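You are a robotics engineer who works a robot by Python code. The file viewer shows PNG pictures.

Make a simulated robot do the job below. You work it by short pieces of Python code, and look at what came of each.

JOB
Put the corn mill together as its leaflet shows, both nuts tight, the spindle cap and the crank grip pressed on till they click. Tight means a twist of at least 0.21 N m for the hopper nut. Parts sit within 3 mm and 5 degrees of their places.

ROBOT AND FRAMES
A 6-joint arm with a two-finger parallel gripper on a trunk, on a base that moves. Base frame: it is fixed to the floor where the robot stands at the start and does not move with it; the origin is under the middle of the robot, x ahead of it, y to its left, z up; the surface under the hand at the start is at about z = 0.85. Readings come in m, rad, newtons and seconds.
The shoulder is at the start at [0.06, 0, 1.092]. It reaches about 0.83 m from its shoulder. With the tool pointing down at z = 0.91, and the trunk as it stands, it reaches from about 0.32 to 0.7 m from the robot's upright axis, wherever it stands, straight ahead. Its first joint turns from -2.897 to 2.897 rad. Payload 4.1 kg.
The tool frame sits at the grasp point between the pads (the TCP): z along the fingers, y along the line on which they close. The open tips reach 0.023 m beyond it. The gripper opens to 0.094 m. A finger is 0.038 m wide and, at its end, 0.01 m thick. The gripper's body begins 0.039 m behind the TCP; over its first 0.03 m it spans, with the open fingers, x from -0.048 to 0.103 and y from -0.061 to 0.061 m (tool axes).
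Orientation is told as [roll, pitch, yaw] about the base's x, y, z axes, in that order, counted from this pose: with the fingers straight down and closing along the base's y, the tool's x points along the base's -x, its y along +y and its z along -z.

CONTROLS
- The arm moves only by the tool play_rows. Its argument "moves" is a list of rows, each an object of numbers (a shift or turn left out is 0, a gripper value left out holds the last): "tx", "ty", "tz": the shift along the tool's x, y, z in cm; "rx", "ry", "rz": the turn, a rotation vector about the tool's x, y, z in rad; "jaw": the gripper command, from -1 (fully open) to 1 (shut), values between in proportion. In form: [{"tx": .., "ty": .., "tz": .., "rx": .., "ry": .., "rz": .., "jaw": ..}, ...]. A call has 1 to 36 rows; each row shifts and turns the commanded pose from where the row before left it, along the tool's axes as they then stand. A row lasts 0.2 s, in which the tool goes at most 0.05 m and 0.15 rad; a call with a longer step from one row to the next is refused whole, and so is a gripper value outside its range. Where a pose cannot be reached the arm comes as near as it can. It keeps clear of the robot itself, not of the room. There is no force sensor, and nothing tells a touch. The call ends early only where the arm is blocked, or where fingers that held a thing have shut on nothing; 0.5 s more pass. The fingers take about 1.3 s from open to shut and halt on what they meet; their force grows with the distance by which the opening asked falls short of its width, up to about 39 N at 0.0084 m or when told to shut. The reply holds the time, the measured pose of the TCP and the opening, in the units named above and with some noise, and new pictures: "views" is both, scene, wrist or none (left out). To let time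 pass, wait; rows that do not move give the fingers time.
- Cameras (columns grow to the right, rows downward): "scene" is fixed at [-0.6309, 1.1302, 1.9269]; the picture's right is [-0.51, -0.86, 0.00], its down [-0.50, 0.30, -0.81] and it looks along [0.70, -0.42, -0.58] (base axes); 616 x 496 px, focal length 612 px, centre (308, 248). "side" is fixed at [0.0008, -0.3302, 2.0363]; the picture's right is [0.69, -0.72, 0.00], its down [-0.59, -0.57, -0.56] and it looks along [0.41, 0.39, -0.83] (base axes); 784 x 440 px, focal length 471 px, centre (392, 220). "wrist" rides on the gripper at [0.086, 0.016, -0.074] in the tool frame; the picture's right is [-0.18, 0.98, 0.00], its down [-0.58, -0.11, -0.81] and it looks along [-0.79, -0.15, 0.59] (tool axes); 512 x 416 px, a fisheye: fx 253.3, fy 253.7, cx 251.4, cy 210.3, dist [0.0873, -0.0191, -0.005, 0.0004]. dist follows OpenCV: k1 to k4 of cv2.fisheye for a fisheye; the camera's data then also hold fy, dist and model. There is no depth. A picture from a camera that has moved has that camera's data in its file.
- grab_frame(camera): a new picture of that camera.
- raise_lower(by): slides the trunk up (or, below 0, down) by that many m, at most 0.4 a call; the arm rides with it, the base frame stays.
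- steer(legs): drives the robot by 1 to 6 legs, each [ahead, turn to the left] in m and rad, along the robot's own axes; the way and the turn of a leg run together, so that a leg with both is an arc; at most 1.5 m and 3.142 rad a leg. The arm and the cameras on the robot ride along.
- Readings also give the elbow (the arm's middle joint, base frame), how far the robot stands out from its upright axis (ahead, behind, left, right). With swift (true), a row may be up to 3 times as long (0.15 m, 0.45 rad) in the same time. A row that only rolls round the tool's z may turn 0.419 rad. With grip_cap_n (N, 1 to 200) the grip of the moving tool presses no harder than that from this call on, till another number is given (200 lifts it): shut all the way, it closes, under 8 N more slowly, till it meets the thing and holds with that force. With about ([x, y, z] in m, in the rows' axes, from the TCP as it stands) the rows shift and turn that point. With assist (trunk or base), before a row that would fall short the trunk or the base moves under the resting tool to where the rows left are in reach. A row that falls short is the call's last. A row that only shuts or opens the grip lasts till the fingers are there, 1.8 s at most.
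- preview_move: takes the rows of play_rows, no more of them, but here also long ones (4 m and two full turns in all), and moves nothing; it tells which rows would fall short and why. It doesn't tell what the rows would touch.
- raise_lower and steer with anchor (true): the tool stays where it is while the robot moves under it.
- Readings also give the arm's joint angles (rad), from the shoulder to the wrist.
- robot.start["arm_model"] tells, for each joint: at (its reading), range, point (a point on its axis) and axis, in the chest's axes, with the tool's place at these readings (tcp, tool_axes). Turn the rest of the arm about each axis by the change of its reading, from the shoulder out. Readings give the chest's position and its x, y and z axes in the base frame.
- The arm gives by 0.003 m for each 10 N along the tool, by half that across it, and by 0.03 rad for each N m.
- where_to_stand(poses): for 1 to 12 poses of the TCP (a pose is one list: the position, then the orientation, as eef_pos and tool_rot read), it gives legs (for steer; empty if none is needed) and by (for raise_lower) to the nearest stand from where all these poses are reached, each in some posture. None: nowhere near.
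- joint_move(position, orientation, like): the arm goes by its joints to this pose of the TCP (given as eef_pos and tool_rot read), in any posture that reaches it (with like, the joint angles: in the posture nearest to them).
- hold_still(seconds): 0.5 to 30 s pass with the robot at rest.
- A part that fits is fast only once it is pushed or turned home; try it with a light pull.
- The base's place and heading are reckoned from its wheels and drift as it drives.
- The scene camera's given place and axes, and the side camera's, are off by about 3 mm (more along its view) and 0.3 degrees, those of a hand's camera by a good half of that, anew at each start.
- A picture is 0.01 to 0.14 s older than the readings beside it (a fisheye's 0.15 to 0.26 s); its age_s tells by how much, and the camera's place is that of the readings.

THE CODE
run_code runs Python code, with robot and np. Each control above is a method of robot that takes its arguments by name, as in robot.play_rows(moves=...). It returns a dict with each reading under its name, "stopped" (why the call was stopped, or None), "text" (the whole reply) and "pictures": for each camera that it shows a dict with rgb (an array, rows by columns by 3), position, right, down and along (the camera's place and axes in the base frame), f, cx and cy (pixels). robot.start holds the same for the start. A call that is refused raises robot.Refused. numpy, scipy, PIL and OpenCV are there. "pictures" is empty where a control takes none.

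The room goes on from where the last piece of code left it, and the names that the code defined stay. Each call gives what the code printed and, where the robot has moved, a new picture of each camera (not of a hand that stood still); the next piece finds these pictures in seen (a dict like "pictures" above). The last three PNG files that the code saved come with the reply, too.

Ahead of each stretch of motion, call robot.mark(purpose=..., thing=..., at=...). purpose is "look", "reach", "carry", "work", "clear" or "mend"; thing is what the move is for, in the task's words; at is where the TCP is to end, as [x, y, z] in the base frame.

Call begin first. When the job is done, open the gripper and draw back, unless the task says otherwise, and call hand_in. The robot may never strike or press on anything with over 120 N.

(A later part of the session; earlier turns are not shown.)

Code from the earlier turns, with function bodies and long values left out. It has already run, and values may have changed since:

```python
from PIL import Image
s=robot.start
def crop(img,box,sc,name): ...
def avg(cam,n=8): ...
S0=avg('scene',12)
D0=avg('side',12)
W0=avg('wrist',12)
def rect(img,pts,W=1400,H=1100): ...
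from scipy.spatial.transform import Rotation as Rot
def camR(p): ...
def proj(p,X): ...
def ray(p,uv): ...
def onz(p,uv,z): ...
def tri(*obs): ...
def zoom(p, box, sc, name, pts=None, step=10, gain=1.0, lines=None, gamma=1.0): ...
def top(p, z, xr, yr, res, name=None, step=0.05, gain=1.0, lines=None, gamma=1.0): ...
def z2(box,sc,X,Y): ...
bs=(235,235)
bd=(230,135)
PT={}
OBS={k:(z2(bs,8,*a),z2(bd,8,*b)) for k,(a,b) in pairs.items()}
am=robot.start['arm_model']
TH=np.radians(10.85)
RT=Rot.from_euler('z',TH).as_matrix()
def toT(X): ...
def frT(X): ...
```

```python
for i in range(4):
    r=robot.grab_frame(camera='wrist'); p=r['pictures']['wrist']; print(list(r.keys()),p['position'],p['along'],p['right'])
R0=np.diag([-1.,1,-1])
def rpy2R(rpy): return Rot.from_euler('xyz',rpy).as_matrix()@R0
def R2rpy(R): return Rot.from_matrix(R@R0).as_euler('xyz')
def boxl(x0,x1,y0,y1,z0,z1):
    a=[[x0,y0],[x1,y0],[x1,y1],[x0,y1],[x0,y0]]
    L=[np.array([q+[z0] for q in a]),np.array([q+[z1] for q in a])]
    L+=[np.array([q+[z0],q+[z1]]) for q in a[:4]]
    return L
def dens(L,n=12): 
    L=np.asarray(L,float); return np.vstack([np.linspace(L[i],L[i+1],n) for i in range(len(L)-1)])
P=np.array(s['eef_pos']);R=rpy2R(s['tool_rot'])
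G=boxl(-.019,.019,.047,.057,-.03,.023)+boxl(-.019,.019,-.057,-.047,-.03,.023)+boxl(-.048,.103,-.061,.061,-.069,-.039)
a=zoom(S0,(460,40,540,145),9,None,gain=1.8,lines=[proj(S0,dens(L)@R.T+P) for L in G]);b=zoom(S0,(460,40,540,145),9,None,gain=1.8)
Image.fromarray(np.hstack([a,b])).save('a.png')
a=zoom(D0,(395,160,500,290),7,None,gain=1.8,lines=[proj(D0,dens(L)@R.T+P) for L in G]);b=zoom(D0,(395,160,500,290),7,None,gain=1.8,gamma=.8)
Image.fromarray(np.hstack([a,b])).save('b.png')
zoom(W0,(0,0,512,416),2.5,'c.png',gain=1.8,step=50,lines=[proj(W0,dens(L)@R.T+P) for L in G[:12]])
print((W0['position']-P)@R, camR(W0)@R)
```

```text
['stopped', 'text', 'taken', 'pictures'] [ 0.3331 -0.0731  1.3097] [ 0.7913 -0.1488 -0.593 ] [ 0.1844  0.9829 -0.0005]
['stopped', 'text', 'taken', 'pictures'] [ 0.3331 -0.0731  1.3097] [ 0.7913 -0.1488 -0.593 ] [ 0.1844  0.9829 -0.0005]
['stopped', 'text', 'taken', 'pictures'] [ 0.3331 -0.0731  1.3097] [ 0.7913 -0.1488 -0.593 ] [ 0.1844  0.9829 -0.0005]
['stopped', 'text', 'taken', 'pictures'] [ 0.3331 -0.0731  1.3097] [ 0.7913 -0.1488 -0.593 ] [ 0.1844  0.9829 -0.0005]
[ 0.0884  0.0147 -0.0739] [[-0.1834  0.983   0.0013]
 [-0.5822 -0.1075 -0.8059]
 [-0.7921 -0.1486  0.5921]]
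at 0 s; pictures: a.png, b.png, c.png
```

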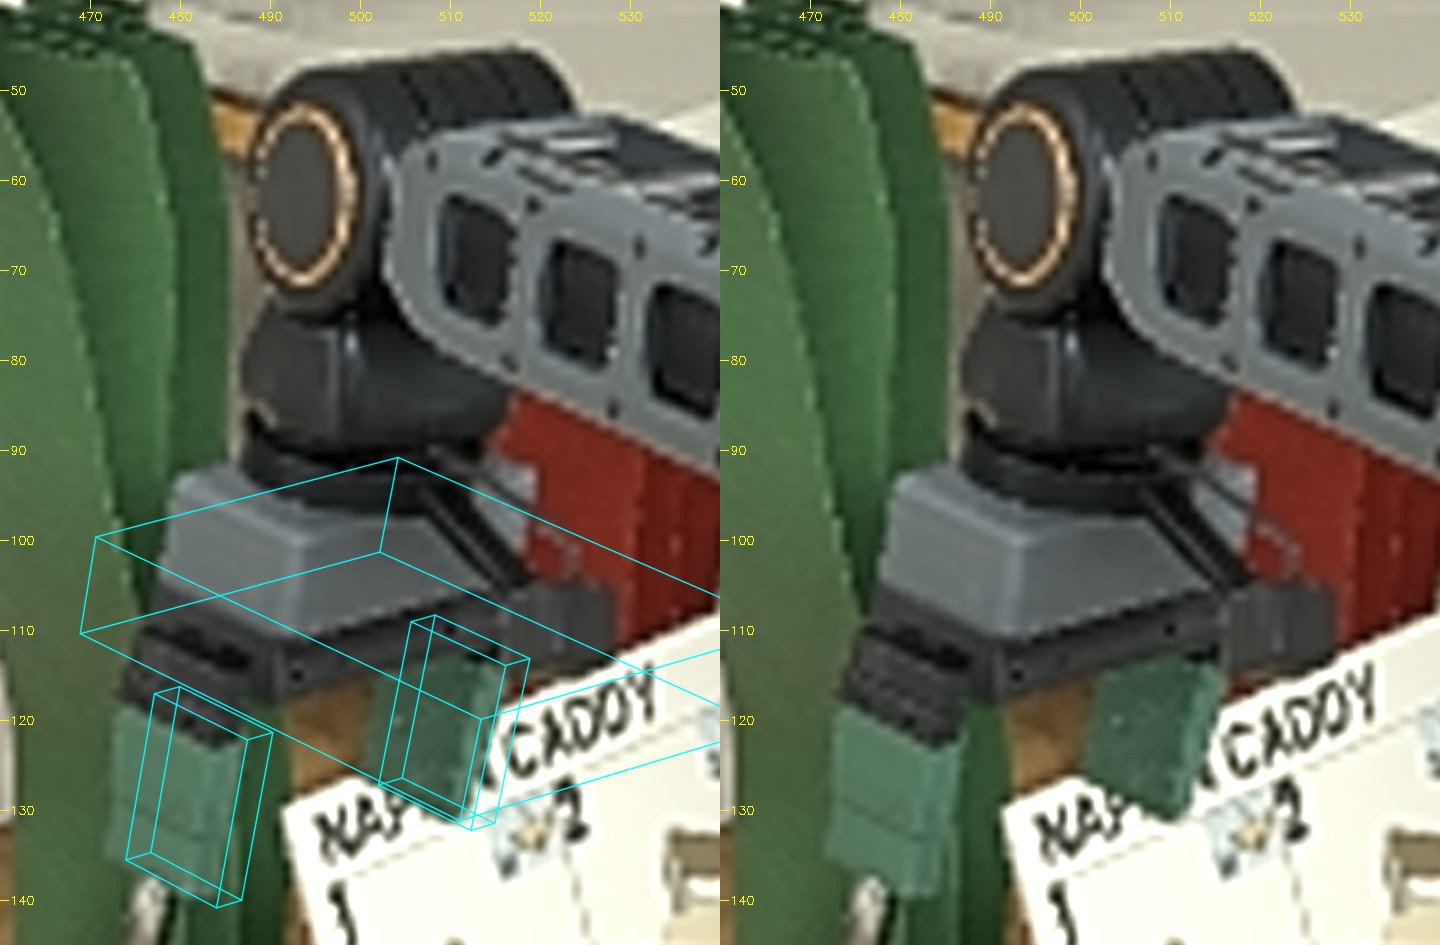

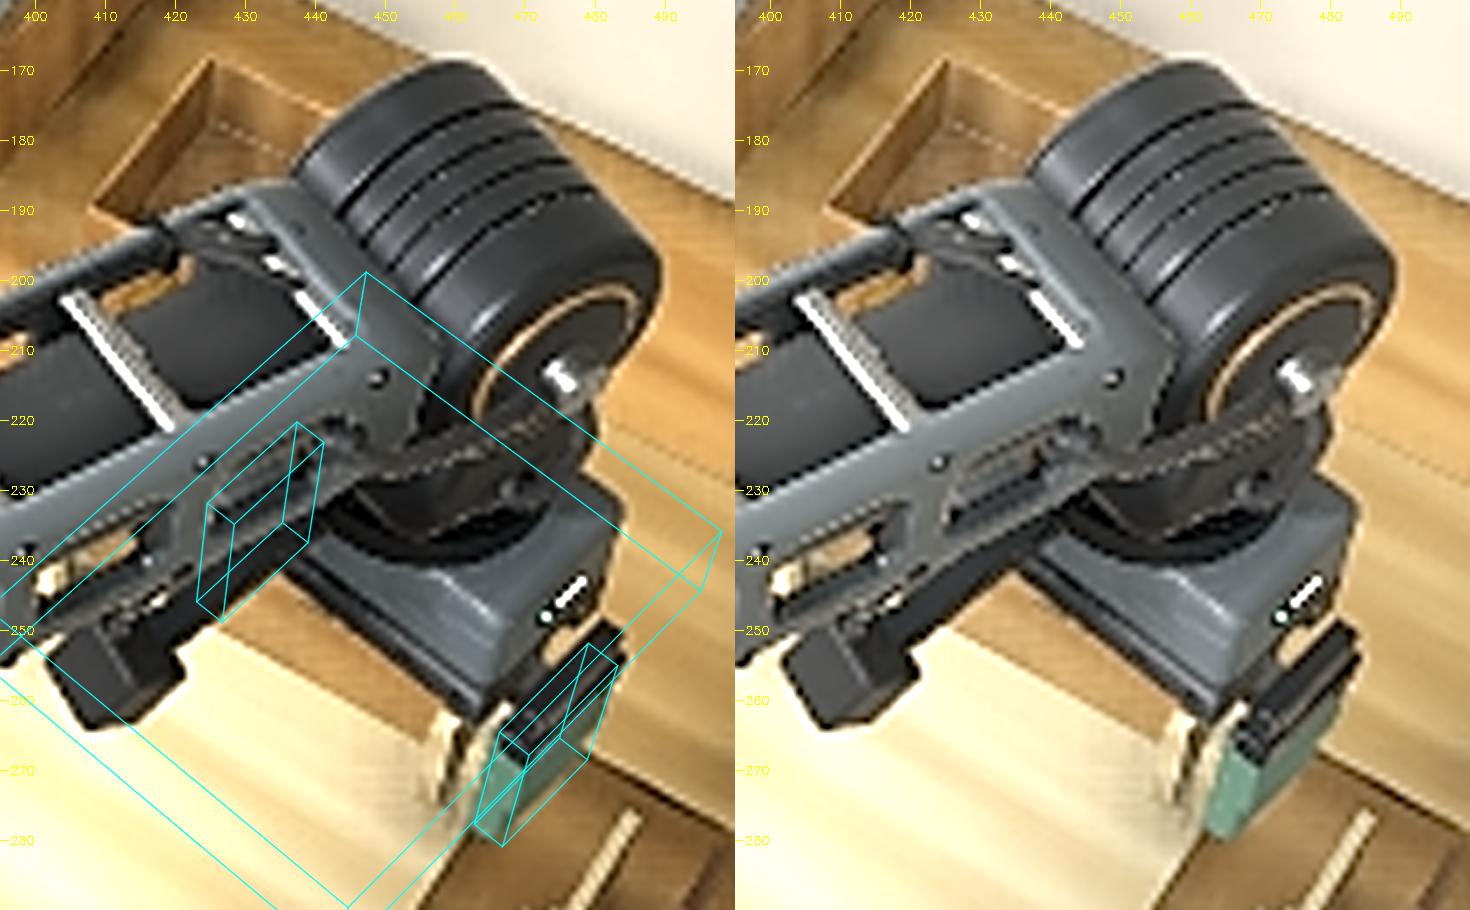

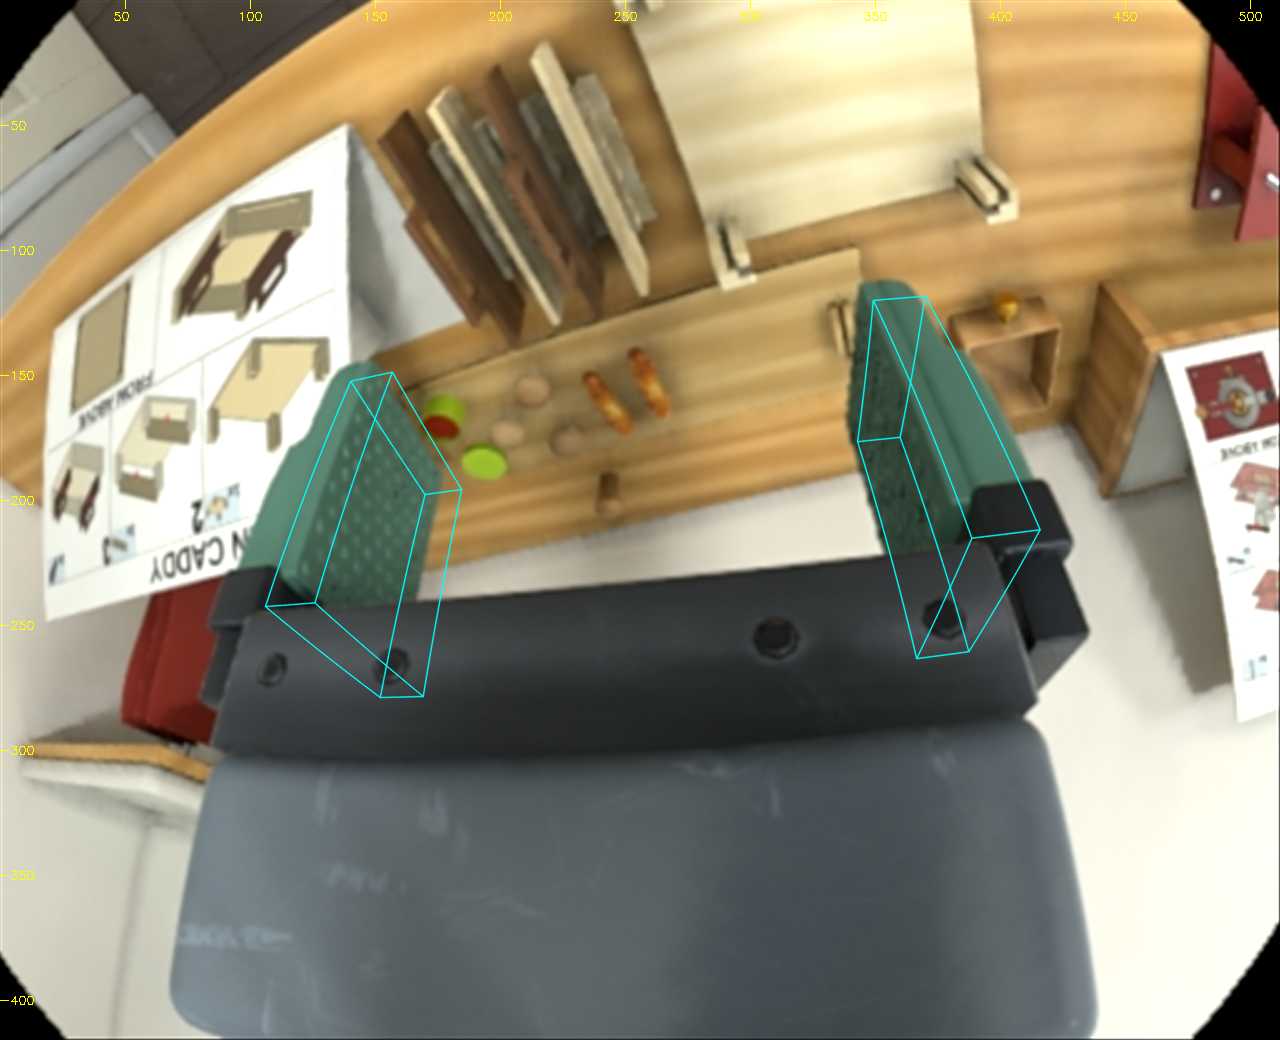

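```python
zoom(S0,(312,190,362,240),20,'a.png',gain=1.8,step=5)
zoom(W0,(370,105,440,175),14,'b.png',gain=1.8,step=5)
a=zoom(W0,(80,130,200,290),6,None,gain=2.2);b=zoom(W0,(320,100,440,260),6,None,gain=2.2)
Image.fromarray(np.hstack([a,b])).save('c.png')
```

```text
at 0 s; pictures: a.png, b.png, c.png
```

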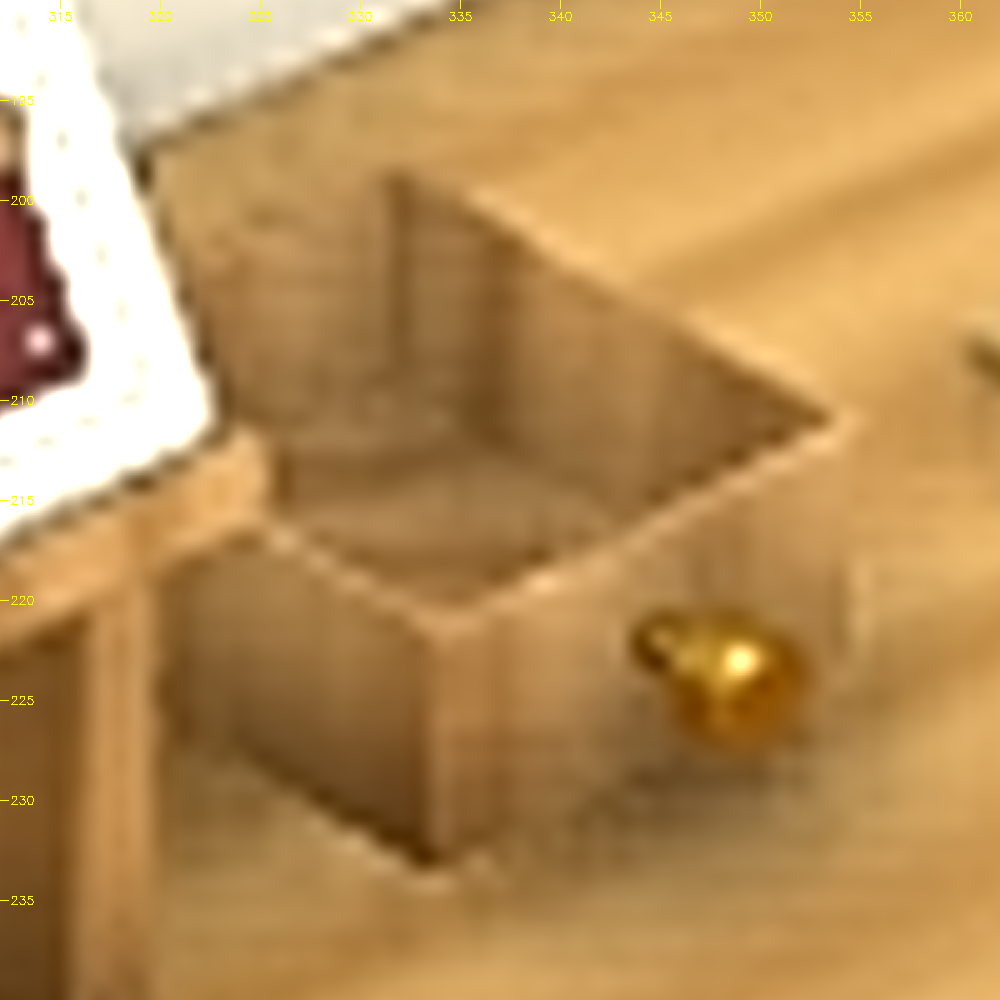

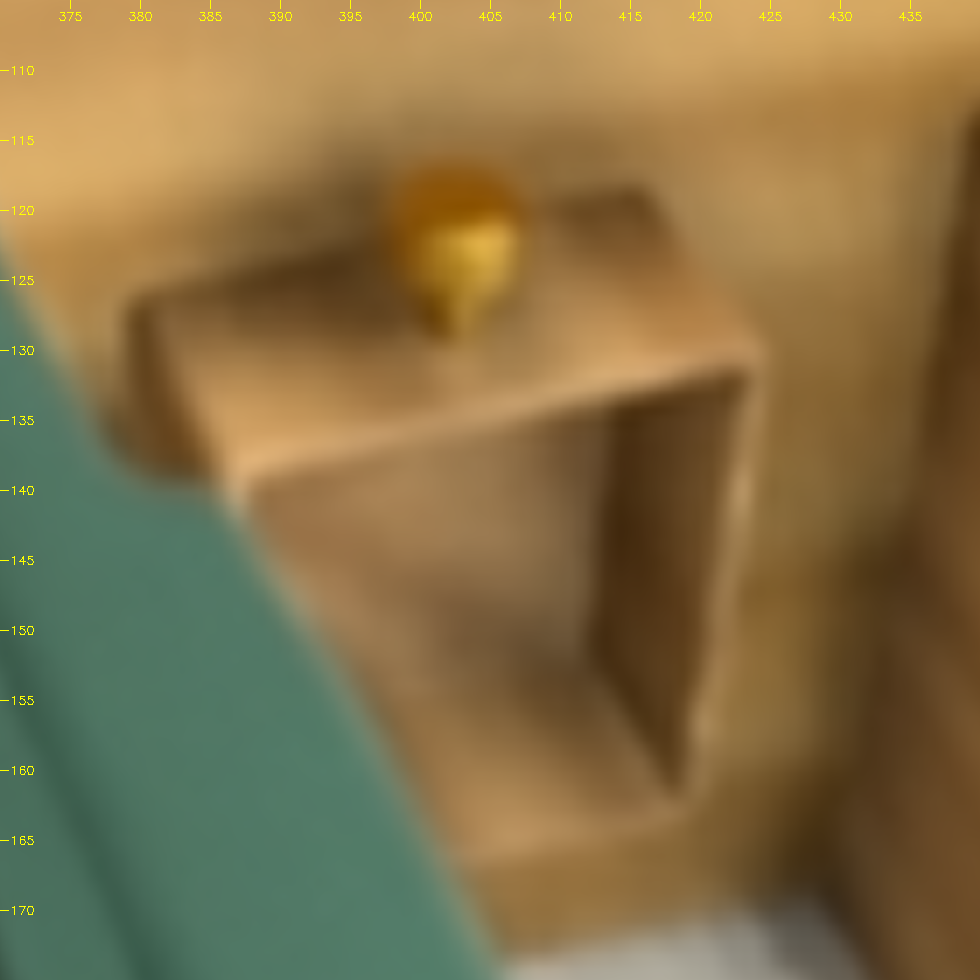

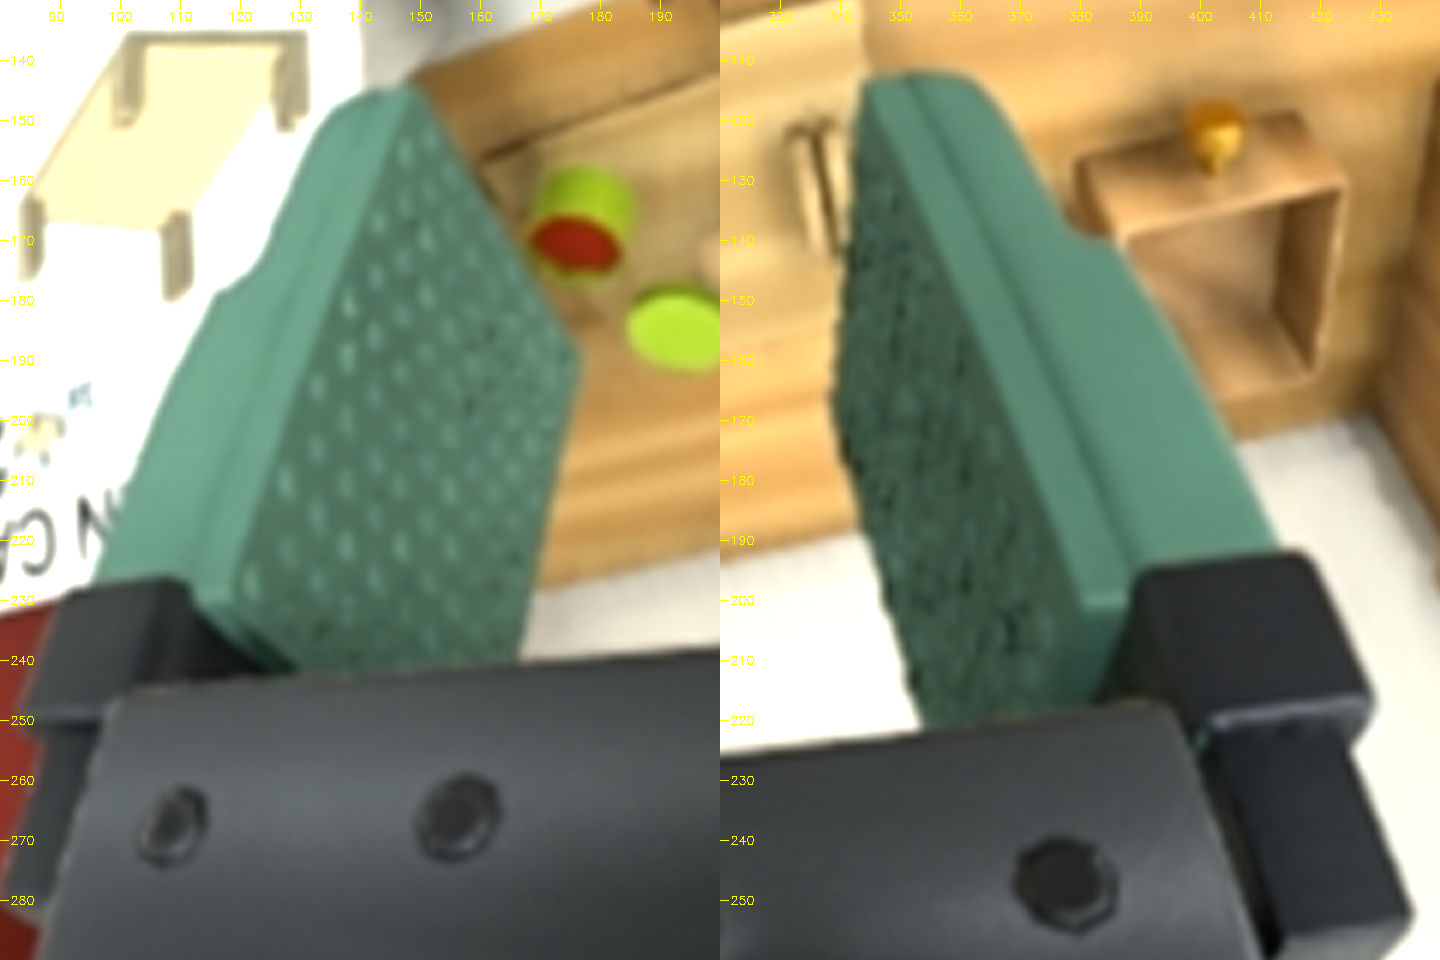

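```python
from scipy.optimize import least_squares
CAMP0=(W0['position']-P)@R; CAMR0=camR(W0)@R
def toolcam(c,Rc):
    q={k:W0[k] for k in('f','fy','cx','cy','dist','model')}; q.update(position=np.array(c),right=Rc[0],down=Rc[1],along=Rc[2]); return q
def res(x):
    c=x[:3];Rc=CAMR0@Rot.from_rotvec(x[3:6]).as_matrix(); zt,hw,ztip,sx,sz,sy1,sy2=x[6:13]; g=0.0469
    X=[(hw,-g,ztip),(-hw,-g,ztip),(hw,-g,zt),(hw,g,ztip),(-hw,g,ztip),(hw,g,zt),(sx,-sy1,sz),(sx,-sy2,sz),(sx,sy2,sz),(sx,sy1,sz)]
    uv=[(148.5,144),(177.2,188.5),(118,229.5),(343.5,112.7),(338,165),(380.5,200),(108.5,267.7),(156.2,266),(310.5,255),(377.5,247.2)]
    e=(proj(toolcam(c,Rc),X)-uv).ravel()/0.5
    return np.r_[e,x[3:6]/0.003,(c-CAMP0)/0.003,(hw-.019)/.0004,(ztip-.023)/.0004,(sx-.025)/.005]
o=least_squares(res,np.r_[CAMP0,0,0,0,-.023,.019,.023,.025,-.045,.04,.02]); print(o.x,o.fun[:20]*.5)
CAMP=o.x[:3].copy(); CAMR=CAMR0@Rot.from_rotvec(o.x[3:6]).as_matrix()
for nm,ob in {'FLtop':[(S0,(333.5,221.5)),(D0,(407.5,190)),(W0,(424.5,130))],'FRtop':[(S0,(355.2,211)),(W0,(386,138))],'BLtop':[(D0,(425,168)),(W0,(419.3,163.3))],'knob':[(S0,(348.8,224)),(W0,(402.6,121.5))],'FLbot':[(S0,(333.5,233.3)),(W0,(416.3,118.3))]}.items():
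    X,e=tri(*ob); print(nm,toT(X),e)
print('BRtop',toT(onz(S0,(331.8,198),.897)))
print('walls',toT(onz(S0,z2(bs,8,482,588),.859)),toT(onz(S0,z2(bs,8,492,583),.859)),toT(onz(S0,z2(bs,8,717,448),.859)),toT(onz(S0,z2(bs,8,730,443),.859)),toT(onz(D0,z2(bd,8,463,468),.859)),toT(onz(D0,z2(bd,8,678,592),.859)))
```

```text
[ 0.0833  0.0172 -0.0746  0.0036  0.0032 -0.0025 -0.0274  0.0175  0.023   0.0249 -0.047   0.0386  0.0213] [ 0.9074 -0.6269 -0.7275 -0.4579 -0.1251 -0.1492 -0.3721 -0.575   0.6069  1.8018 -0.1706  0.1621  0.2863  0.3065 -0.2066  0.3996 -0.1907 -0.1877
  0.1264 -0.4146]
FLtop [0.7131 0.1203 0.8915] [array([1.1, 1.9]), array([ 0.9, -0.1]), array([1.8, 2.1])]
FRtop [0.7135 0.0253 0.8902] [array([1. , 1.7]), array([0.9, 2.7])]
BLtop [0.8308 0.1269 0.8743] [array([0.9, 0.1]), array([ 0.9, -0.5])]
knob [0.694  0.072  0.8713] [array([1.1, 1.6]), array([0.9, 2.6])]
FLbot [0.7138 0.1183 0.8473] [array([1.1, 1.6]), array([0.8, 2.5])]
BRtop [0.8218 0.0291 0.897 ]
walls [0.5229 0.4446 0.859 ] [0.5226 0.4405 0.859 ] [0.5241 0.3378 0.859 ] [0.5231 0.3327 0.859 ] [0.5159 0.4426 0.859 ] [0.5149 0.3345 0.859 ]
at 0 s; pictures: none, as the robot has not moved
```

```python
a=zoom(S0,(355,195,495,285),8,None,gain=1.4)
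Image.fromarray(a).save('a.png')
zoom(D0,(345,235,535,385),6,'b.png',gain=1.5)
zoom(W0,(230,0,512,150),5,'c.png',gain=1.6)
```

```text
at 0 s; pictures: a.png, b.png, c.png
```

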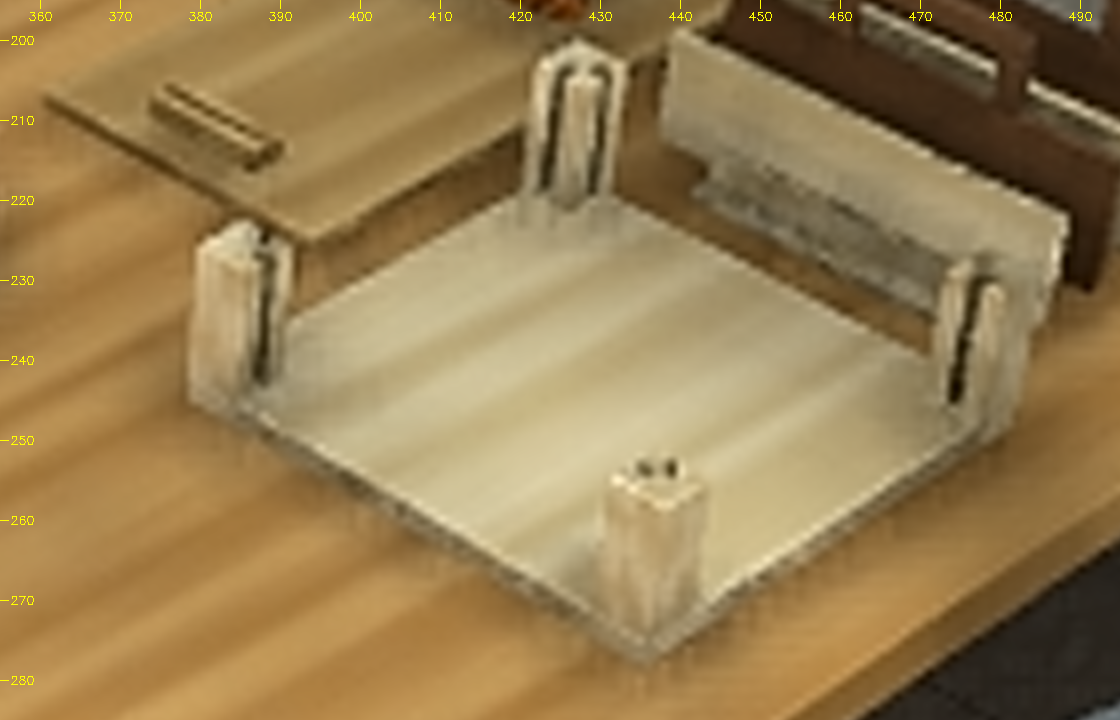

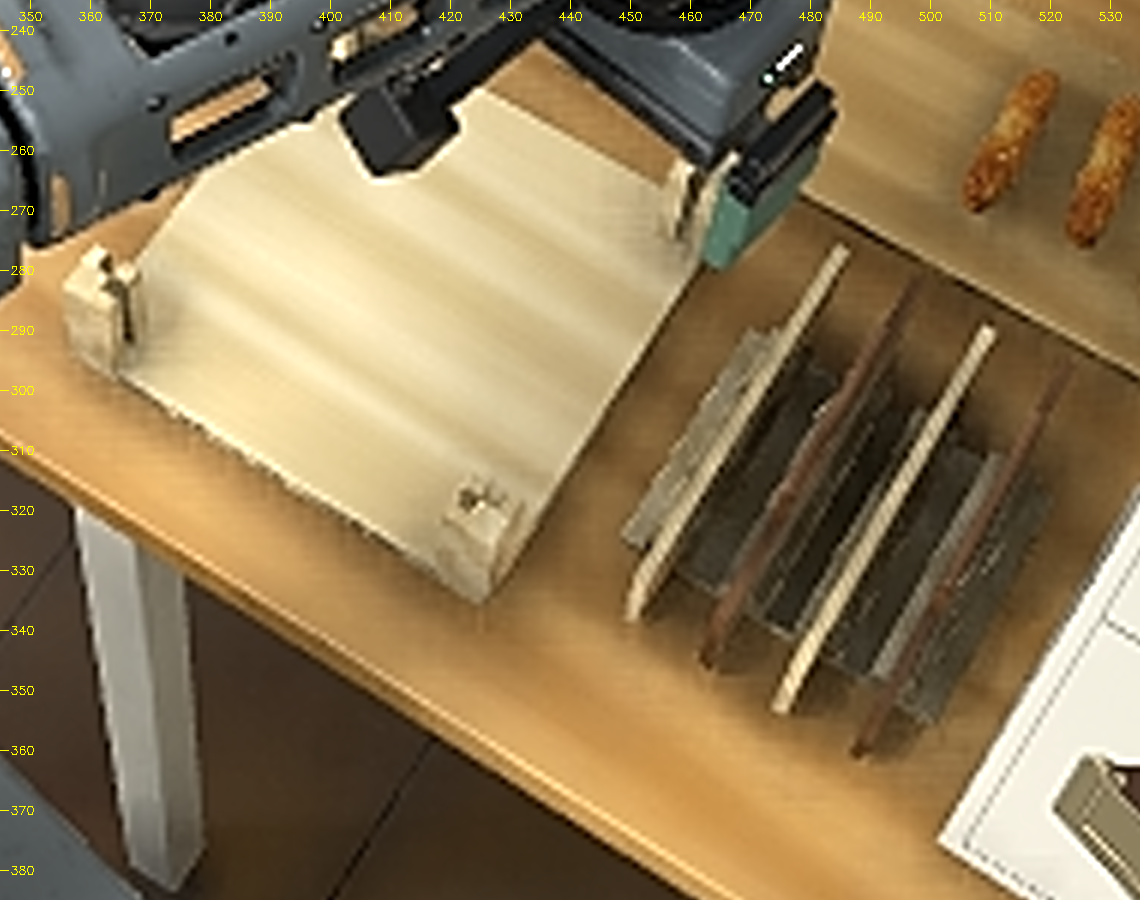

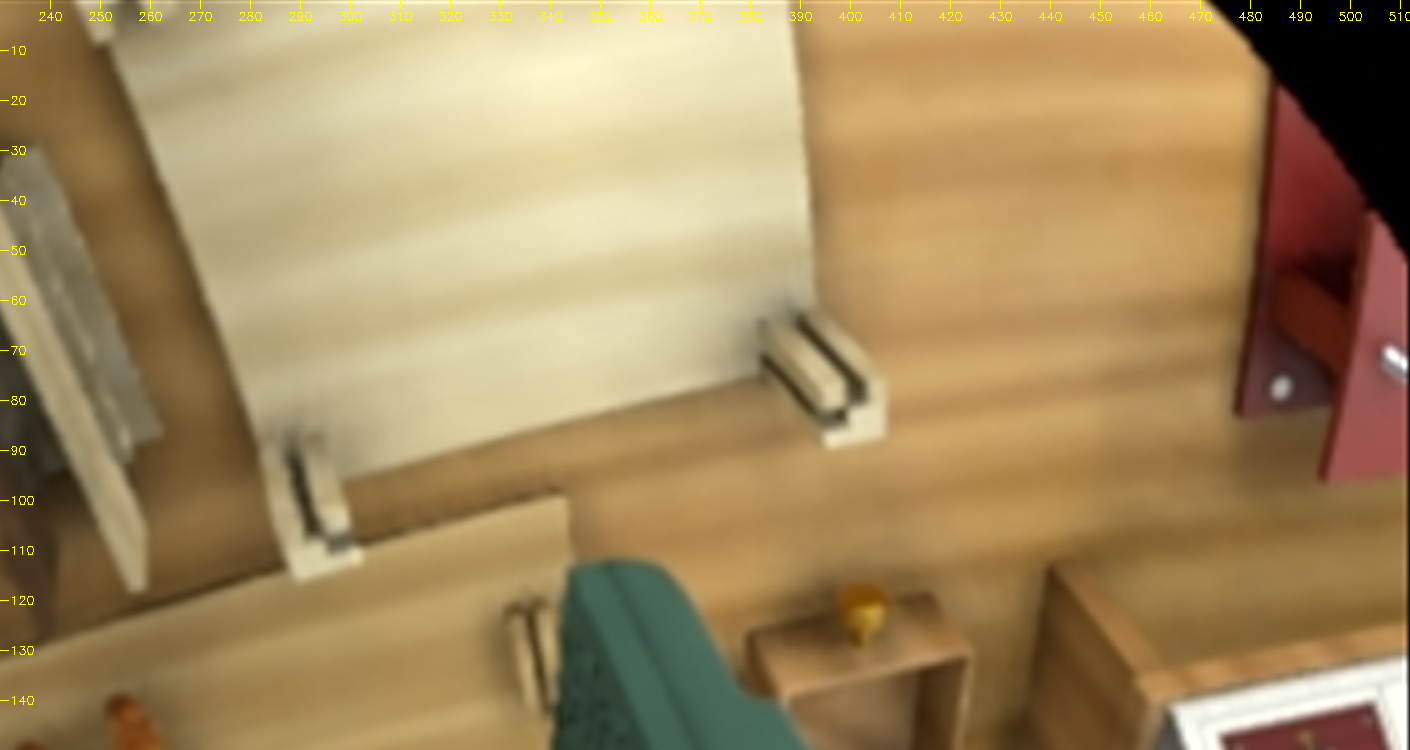

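```python
def picT(p):
    q=dict(p); M=camR(p)@RT
    q.update(position=toT(p['position']),right=M[0],down=M[1],along=M[2]); return q
def adj(p,d):
    q=dict(p); M=camR(p)@Rot.from_rotvec(d[3:6]).as_matrix()
    q.update(position=p['position']+d[:3],right=M[0],down=M[1],along=M[2]); return q
def wcam(p,Pt,Rt,c=None,Rc=None):
    c=CAMP if c is None else c; Rc=CAMR if Rc is None else Rc
    q=dict(p); M=Rc@Rt.T; q.update(position=Pt+Rt@c,right=M[0],down=M[1],along=M[2],P=Pt,R=Rt); return q
ST0=picT(S0); DT0=picT(D0); P0T=toT(P); R0T=RT.T@R
O={k:{'S':a,'D':b} for k,(a,b) in OBS.items() if k not in('teal','riserfoot','crankpin','crankpinb','studLb','studRb')}
O['top_br']['W0']=(495,96); O['top_fr']['W0']=(504,42)
O['sBR']={'D':z2(bd,8,924,443),'W0':(486.2,77.4)}
O['b_br']={'D':z2(bd,8,990,442),'W0':(477.5,83.3)}
O['postBL']={'S':(379.5,226),'W0':(407.2,87)}
O['postBR']={'S':(427,199.8),'W0':(289,116.2)}
O['postFL']={'S':(436.8,258.5),'D':(355.5,283)}
O['caddyFR']={'S':(481.3,248.3),'D':(425,335.5)}
O['boardFL']={'S':(393.5,224.7),'W0':(343.3,99.3)}
O['panelB']={'S':(440,199),'D':(485.2,276.3),'W0':(257.3,118)}
O['panelF']={'S':(487.7,222.3),'D':(451,333),'W0':(214.5,23.5)}
O['grip']={'S':(407.7,162.8),'D':(563.9,236.2),'W0':(244,203)}
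O['glid']={'S':(445.6,168.8),'D':(585.9,282.8),'W0':(193.5,185.3)}
O['dFL']={'S':(333.5,221.5),'D':(407.5,190),'W0':(424.5,130)}
O['dFR']={'S':(355.2,211),'W0':(386,138)}
O['knob']={'S':(348.8,224),'W0':(402.6,121.5)}
O['dFLb']={'S':(333.5,233.3),'W0':(416.3,118.3)}
O['napTL']={'S':(491.7,129.8),'D':(556.6,282.7)}
O['napBL']={'S':(515.3,220),'D':(501.5,375.5),'W0':(138.5,49.5)}
O['napTR']={'D':(764.5,398),'W0':(18.5,248.3)}
O['cornTL']={'S':(159.2,158),'D':(298,19)};O['cornTR']={'S':(288,113),'D':(420,69)}
O['cornBR']={'S':(323.3,211.7),'D':(389.7,168.8),'W0':(464,141)}
O['tip1']={'S':(448.7,42),'D':(704.5,168.5)};O['tip3']={'S':(462.3,37.5),'D':(744,184.5)}
names=list(O)
def cams(x): return {'S':adj(ST0,x[:6]),'D':adj(DT0,x[6:12]),'W0':wcam(W0,P0T,R0T,CAMP,CAMR0@Rot.from_rotvec(x[12:15]).as_matrix())}
C=cams(np.zeros(15))
X0=np.array([tri(*[(C[c],uv) for c,uv in O[k].items()])[0] for k in names])
known=[('S',(-.019,.055,.023),(472.3,134.8)),('S',(.019,.047,.023),(485,139.7)),('S',(.019,-.047,.023),(509.8,131.2)),('D',(.019,-.055,.023),(464.6,280))]
flat=[['top_bl','top_br','top_fr','top_fl'],['hL','hB','hR','hF'],['nut1','nut2'],['postBL','postBR','postFL'],['napTL','napTR'],['cornTL','cornTR'],['caddyFR','dFLb'],['napBL','lunchcorner']]
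def res(x):
    C=cams(x); X=x[15:].reshape(-1,3); e=[]
    for c in C:
        ii=[i for i,k in enumerate(names) if c in O[k]]
        e.append((proj(C[c],X[ii])-[O[names[i]][c] for i in ii]).ravel()/0.35)
    for c,t,uv in known: e.append((proj(C[c],P0T+R0T@np.array(t))[0]-uv)/0.7)
    for g in flat:
        z=X[[names.index(k) for k in g],2]; e.append((z-z.mean())/0.001)
    e.append(x[:15]/np.r_[[.003]*3,[.004]*3,[.003]*3,[.004]*3,[.0025]*3])
    return np.concatenate(e)
o=least_squares(res,np.r_[np.zeros(15),X0.ravel()],loss='soft_l1',x_scale=0.003)
print(o.x[:15],o.cost); C=cams(o.x); XT=dict(zip(names,o.x[15:].reshape(-1,3)))
for k in names: print(k,XT[k],{c:np.round(proj(C[c],XT[k])[0]-uv,1).tolist() for c,uv in O[k].items()})
dS=o.x[:6].copy(); dD=o.x[6:12].copy(); CAMR=CAMR0@Rot.from_rotvec(o.x[12:15]).as_matrix()
S=C['S'];D=C['D'];W=C['W0']
```

```text
[-0.0012  0.0001  0.0011  0.0002 -0.0026  0.0022  0.0026 -0.0015 -0.0032  0.0016 -0.0003  0.0016  0.0015  0.002  -0.0002] 31.678970613495796
top_bl [0.6386 0.4973 0.9144] {'S': [-0.0, -0.1], 'D': [-0.0, 0.1]}
top_br [0.6375 0.2748 0.9151] {'S': [0.0, 0.3], 'D': [-0.1, -0.0], 'W0': [-0.1, 0.1]}
top_fr [0.5181 0.2745 0.9143] {'S': [0.2, 0.1], 'D': [-0.1, 0.7], 'W0': [0.1, 1.0]}
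top_fl [0.5189 0.4988 0.9142] {'S': [-0.2, -0.4], 'D': [-0.2, 0.4]}
boss [0.5786 0.3869 0.9315] {'S': [-0.0, -0.0], 'D': [-0.0, 0.0]}
hL [0.5784 0.4143 0.9166] {'S': [-0.0, 0.0], 'D': [0.0, 0.1]}
hB [0.6062 0.3863 0.9164] {'S': [-0.1, -0.1], 'D': [-0.0, 0.1]}
hR [0.5783 0.3587 0.9162] {'S': [0.0, -0.1], 'D': [-0.1, -0.0]}
hF [0.5512 0.3866 0.9164] {'S': [0.0, 0.0], 'D': [0.0, -0.0]}
studL [0.5788 0.4782 0.9392] {'S': [0.1, 0.1], 'D': [0.0, -0.1]}
studR [0.5779 0.2948 0.9405] {'S': [-0.1, -0.1], 'D': [-0.0, 0.2]}
sFL [0.4992 0.4825 0.8572] {'S': [-0.1, -0.1], 'D': [-0.0, 0.1]}
sFR [0.4975 0.2919 0.8596] {'S': [0.1, 0.1], 'D': [0.0, -0.1]}
b_fl [0.4796 0.5005 0.8536] {'S': [-0.1, -0.1], 'D': [-0.0, 0.1]}
b_fr [0.4787 0.2721 0.8537] {'S': [0.1, 0.1], 'D': [0.0, -0.1]}
nut1 [0.4397 0.3617 0.8657] {'S': [0.0, 0.0], 'D': [0.0, -0.1]}
nut2 [0.3739 0.4862 0.8658] {'S': [0.1, 0.1], 'D': [0.0, -0.1]}
lower [0.644  0.8534 0.8656] {'S': [0.1, 0.1], 'D': [0.0, -0.2]}
upper [0.6112 0.9853 0.8636] {'S': [0.1, 0.1], 'D': [0.0, -0.1]}
uh1 [0.6271 0.9914 0.8638] {'S': [0.0, 0.0], 'D': [0.0, -0.0]}
uh2 [0.6178 0.9698 0.8636] {'S': [-0.0, -0.0], 'D': [-0.0, 0.1]}
uh3 [0.5957 0.9789 0.8637] {'S': [0.0, 0.0], 'D': [0.0, -0.1]}
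uh4 [0.6047 1.0011 0.8641] {'S': [0.0, 0.0], 'D': [0.0, -0.0]}
hop [0.4532 0.8148 0.9452] {'S': [-0.0, -0.0], 'D': [-0.0, 0.0]}
hopfootN [0.3821 0.8727 0.8536] {'S': [0.1, 0.1], 'D': [0.1, -0.2]}
crankhub [0.7548 0.7489 0.8573] {'S': [-0.1, -0.1], 'D': [-0.0, 0.1]}
lunchcorner [0.7032 0.8245 0.8518] {'S': [-0.1, -0.1], 'D': [-0.1, 0.2]}
sBR [0.6265 0.2915 0.8591] {'D': [0.2, -0.2], 'W0': [0.0, -0.2]}
b_br [0.643  0.2726 0.854 ] {'D': [-0.0, 0.0], 'W0': [-0.0, 0.0]}
postBL [0.5781 0.0577 0.9183] {'S': [-0.1, -0.2], 'W0': [-0.0, -0.1]}
postBR [ 0.5768 -0.1619  0.9189] {'S': [0.0, 0.4], 'W0': [-0.0, 0.1]}
postFL [0.3605 0.059  0.9183] {'S': [0.5, 0.2], 'D': [0.1, -1.2]}
caddyFR [ 0.3573 -0.1594  0.8508] {'S': [-0.2, -0.1], 'D': [-0.0, 0.2]}
boardFL [ 0.6125 -0.0507  0.8576] {'S': [-0.1, -0.1], 'W0': [-0.0, -0.0]}
panelB [ 0.5681 -0.2186  0.9056] {'S': [-0.1, -0.3], 'D': [0.3, 0.0], 'W0': [0.1, -0.3]}
panelF [ 0.385  -0.2163  0.9055] {'S': [-0.2, 0.1], 'D': [0.5, -2.1], 'W0': [-0.2, -0.4]}
grip [ 0.8124 -0.3477  0.8926] {'S': [0.1, 0.2], 'D': [-0.0, 0.2], 'W0': [0.1, 0.4]}
glid [ 0.7218 -0.4551  0.8669] {'S': [0.1, 0.1], 'D': [0.0, 0.1], 'W0': [0.1, 0.1]}
dFL [0.7122 0.1168 0.8932] {'S': [0.2, 0.1], 'D': [0.0, -0.6], 'W0': [-0.1, -0.1]}
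dFR [0.7099 0.0246 0.8938] {'S': [0.1, 0.1], 'W0': [0.0, 0.1]}
knob [0.6913 0.0708 0.8745] {'S': [0.0, 0.0], 'W0': [0.0, 0.0]}
dFLb [0.7112 0.1169 0.8506] {'S': [0.0, -0.1], 'W0': [0.0, -0.0]}
napTL [ 0.5223 -0.3745  1.1136] {'S': [-0.1, 0.0], 'D': [0.0, 0.1]}
napBL [ 0.3733 -0.3709  0.8521] {'S': [0.6, 0.2], 'D': [0.2, -0.2], 'W0': [0.1, -0.1]}
napTR [ 0.5085 -0.7934  1.1132] {'D': [-0.0, 0.1], 'W0': [0.0, 0.2]}
cornTL [0.8521 0.5935 1.2211] {'S': [0.1, 0.1], 'D': [0.0, -0.2]}
cornTR [0.8517 0.1757 1.2212] {'S': [-0.1, -0.2], 'D': [-0.0, 0.2]}
cornBR [0.6995 0.1749 0.9619] {'S': [-0.3, -0.6], 'D': [-0.4, 0.7], 'W0': [-0.1, 0.0]}
tip1 [ 0.8316 -0.5232  1.2835] {'S': [-0.1, -0.1], 'D': [-0.0, 0.1]}
tip3 [ 0.8324 -0.6006  1.2826] {'S': [-0.0, -0.0], 'D': [-0.0, 0.0]}
at 0 s; pictures: none, as the robot has not moved
```

```python
def Rz(a): c,s_=np.cos(a),np.sin(a); return np.array([[c,-s_,0],[s_,c,0],[0,0,1.]])
def Ry(a): c,s_=np.cos(a),np.sin(a); return np.array([[c,0,s_],[0,1.,0],[-s_,0,c]])
def Rx(a): c,s_=np.cos(a),np.sin(a); return np.array([[1.,0,0],[0,c,-s_],[0,s_,c]])
at=np.array(am['at']); pts=np.array(am['point']); QR=np.array(am['range'])
UP=(Rz(-at[0])@Ry(at[1])).T@(pts[3]-pts[1]); FO=(Rz(-at[0])@Ry(at[1]+at[3])).T@(pts[5]-pts[3]); UP[1]=0;FO[1]=0; LT=0.177
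print(UP,FO,(Rz(-at[0])@Ry(at[1]+at[3])).T@(pts[4]-pts[3]))
# base state B=(u,v,heading,chest z) in bench axes
def fk(q,B):
    Rb=Rz(B[2]); Sh=np.array([B[0],B[1],B[3]])+Rb@[0.06,0,0]
    R2=Rb@Rz(-q[0])@Ry(q[1]); E=Sh+R2@UP; R4=R2@Ry(q[3]); Wc=E+R4@FO
    R5=R4@Rz(q[4]); R7=R5@Ry(q[5])@Rz(q[6])
    return dict(S=Sh,E=E,W=Wc,R2=R2,R4=R4,R5=R5,R=R7,P=Wc+LT*R7[:,2])
def wrap(a): return (a+np.pi)%(2*np.pi)-np.pi
def ik(Pt,Rt,B):
    Rb=Rz(B[2]); Sh=np.array([B[0],B[1],B[3]])+Rb@[0.06,0,0]
    w=Rb.T@(Pt-LT*Rt[:,2]-Sh); az=np.arctan2(w[1],w[0]); r=np.hypot(w[0],w[1]); d=np.hypot(r,w[2])
    l1=np.linalg.norm(UP);l2=np.linalg.norm(FO);a1=np.arctan2(UP[0],UP[2]);a2=np.arctan2(FO[0],FO[2])
    c=(d*d-l1*l1-l2*l2)/(2*l1*l2)
    if abs(c)>1: return []
    b=np.arccos(c); q2=np.arctan2(r,w[2])-np.arctan2(l2*np.sin(b),l1+l2*np.cos(b))-a1; q4=b+a1-a2
    M=(Rb@Rz(az)@Ry(q2+q4)).T@Rt; out=[]
    for sg in(1,-1):
        q6=sg*np.arccos(np.clip(M[2,2],-1,1)); q5=np.arctan2(sg*M[1,2],sg*M[0,2]); q7=np.arctan2(sg*M[2,1],-sg*M[2,0])
        out.append(np.array([-az,q2,0,q4,q5,q6,q7]))
    return out
def qok(q,m=0.03): return all(QR[i,0]+m<=q[i]<=QR[i,1]-m for i in(0,1,3,4,5,6))
def ori(yaw,tilt=0.,roll=0.):
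    # degrees, bench axes. yaw 0: hand camera on the -u side. tilt>0: fingers lean to +u(yaw dir), camera below; tilt<0: camera on top
    return Rz(np.radians(yaw))@Ry(-np.radians(tilt))@Rx(np.radians(roll))@R0
B0=np.array([0,0,-TH,1.0922]); f=fk(at,B0); print(f['P'],P0T,ik(P0T,R0T,B0))
def robl(B):
    z=B[3]; L=boxl(-.255,.262,-.235,.235,.03,.25)+boxl(-.125,.178,-.102,.203,z-.232,z-.162)+boxl(-.25,-.11,-.11,.11,.25,1.2)
    return [dens(l)@Rz(B[2]).T+[B[0],B[1],0] for l in L]
zoom(S,(380,200,616,496),4,'a.png',gain=2.2,lines=[proj(S,l) for l in robl(B0)]); zoom(D,(50,280,450,440),3.5,'b.png',gain=2.2,lines=[proj(D,l) for l in robl(B0)])
for z in (1.2,1.3,1.4,1.5,1.6): print(z,[frT(onz(D,uv,z))[:2] for uv in [(139,373),(89,415),(150,398),(157,393)]])
```

```text
[0.0362 0.     0.3122] [-0.0362  0.      0.3369] [-0.0362  0.      0.1078]
[ 0.3975 -0.1655  1.2356] [ 0.3973 -0.1656  1.2357] [array([ 0.2387, -0.0091,  0.    ,  1.6634,  0.0007,  1.4885, -0.2377]), array([ 0.2387, -0.0091,  0.    ,  1.6634, -3.1409, -1.4885,  2.9039])]
1.2 [array([-0.128,  0.155]), array([-0.2212,  0.1519]), array([-0.1366,  0.1032]), array([-0.124,  0.102])]
1.3 [array([-0.1122,  0.0966]), array([-0.1942,  0.0939]), array([-0.1198,  0.0511]), array([-0.1087,  0.05  ])]
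1.4 [array([-0.0964,  0.0383]), array([-0.1673,  0.0359]), array([-0.1029, -0.0011]), array([-0.0934, -0.002 ])]
1.5 [array([-0.0806, -0.0201]), array([-0.1403, -0.022 ]), array([-0.0861, -0.0532]), array([-0.0781, -0.054 ])]
1.6 [array([-0.0648, -0.0784]), array([-0.1133, -0.08  ]), array([-0.0693, -0.1053]), array([-0.0627, -0.106 ])]
at 0 s; pictures: a.png, b.png
```

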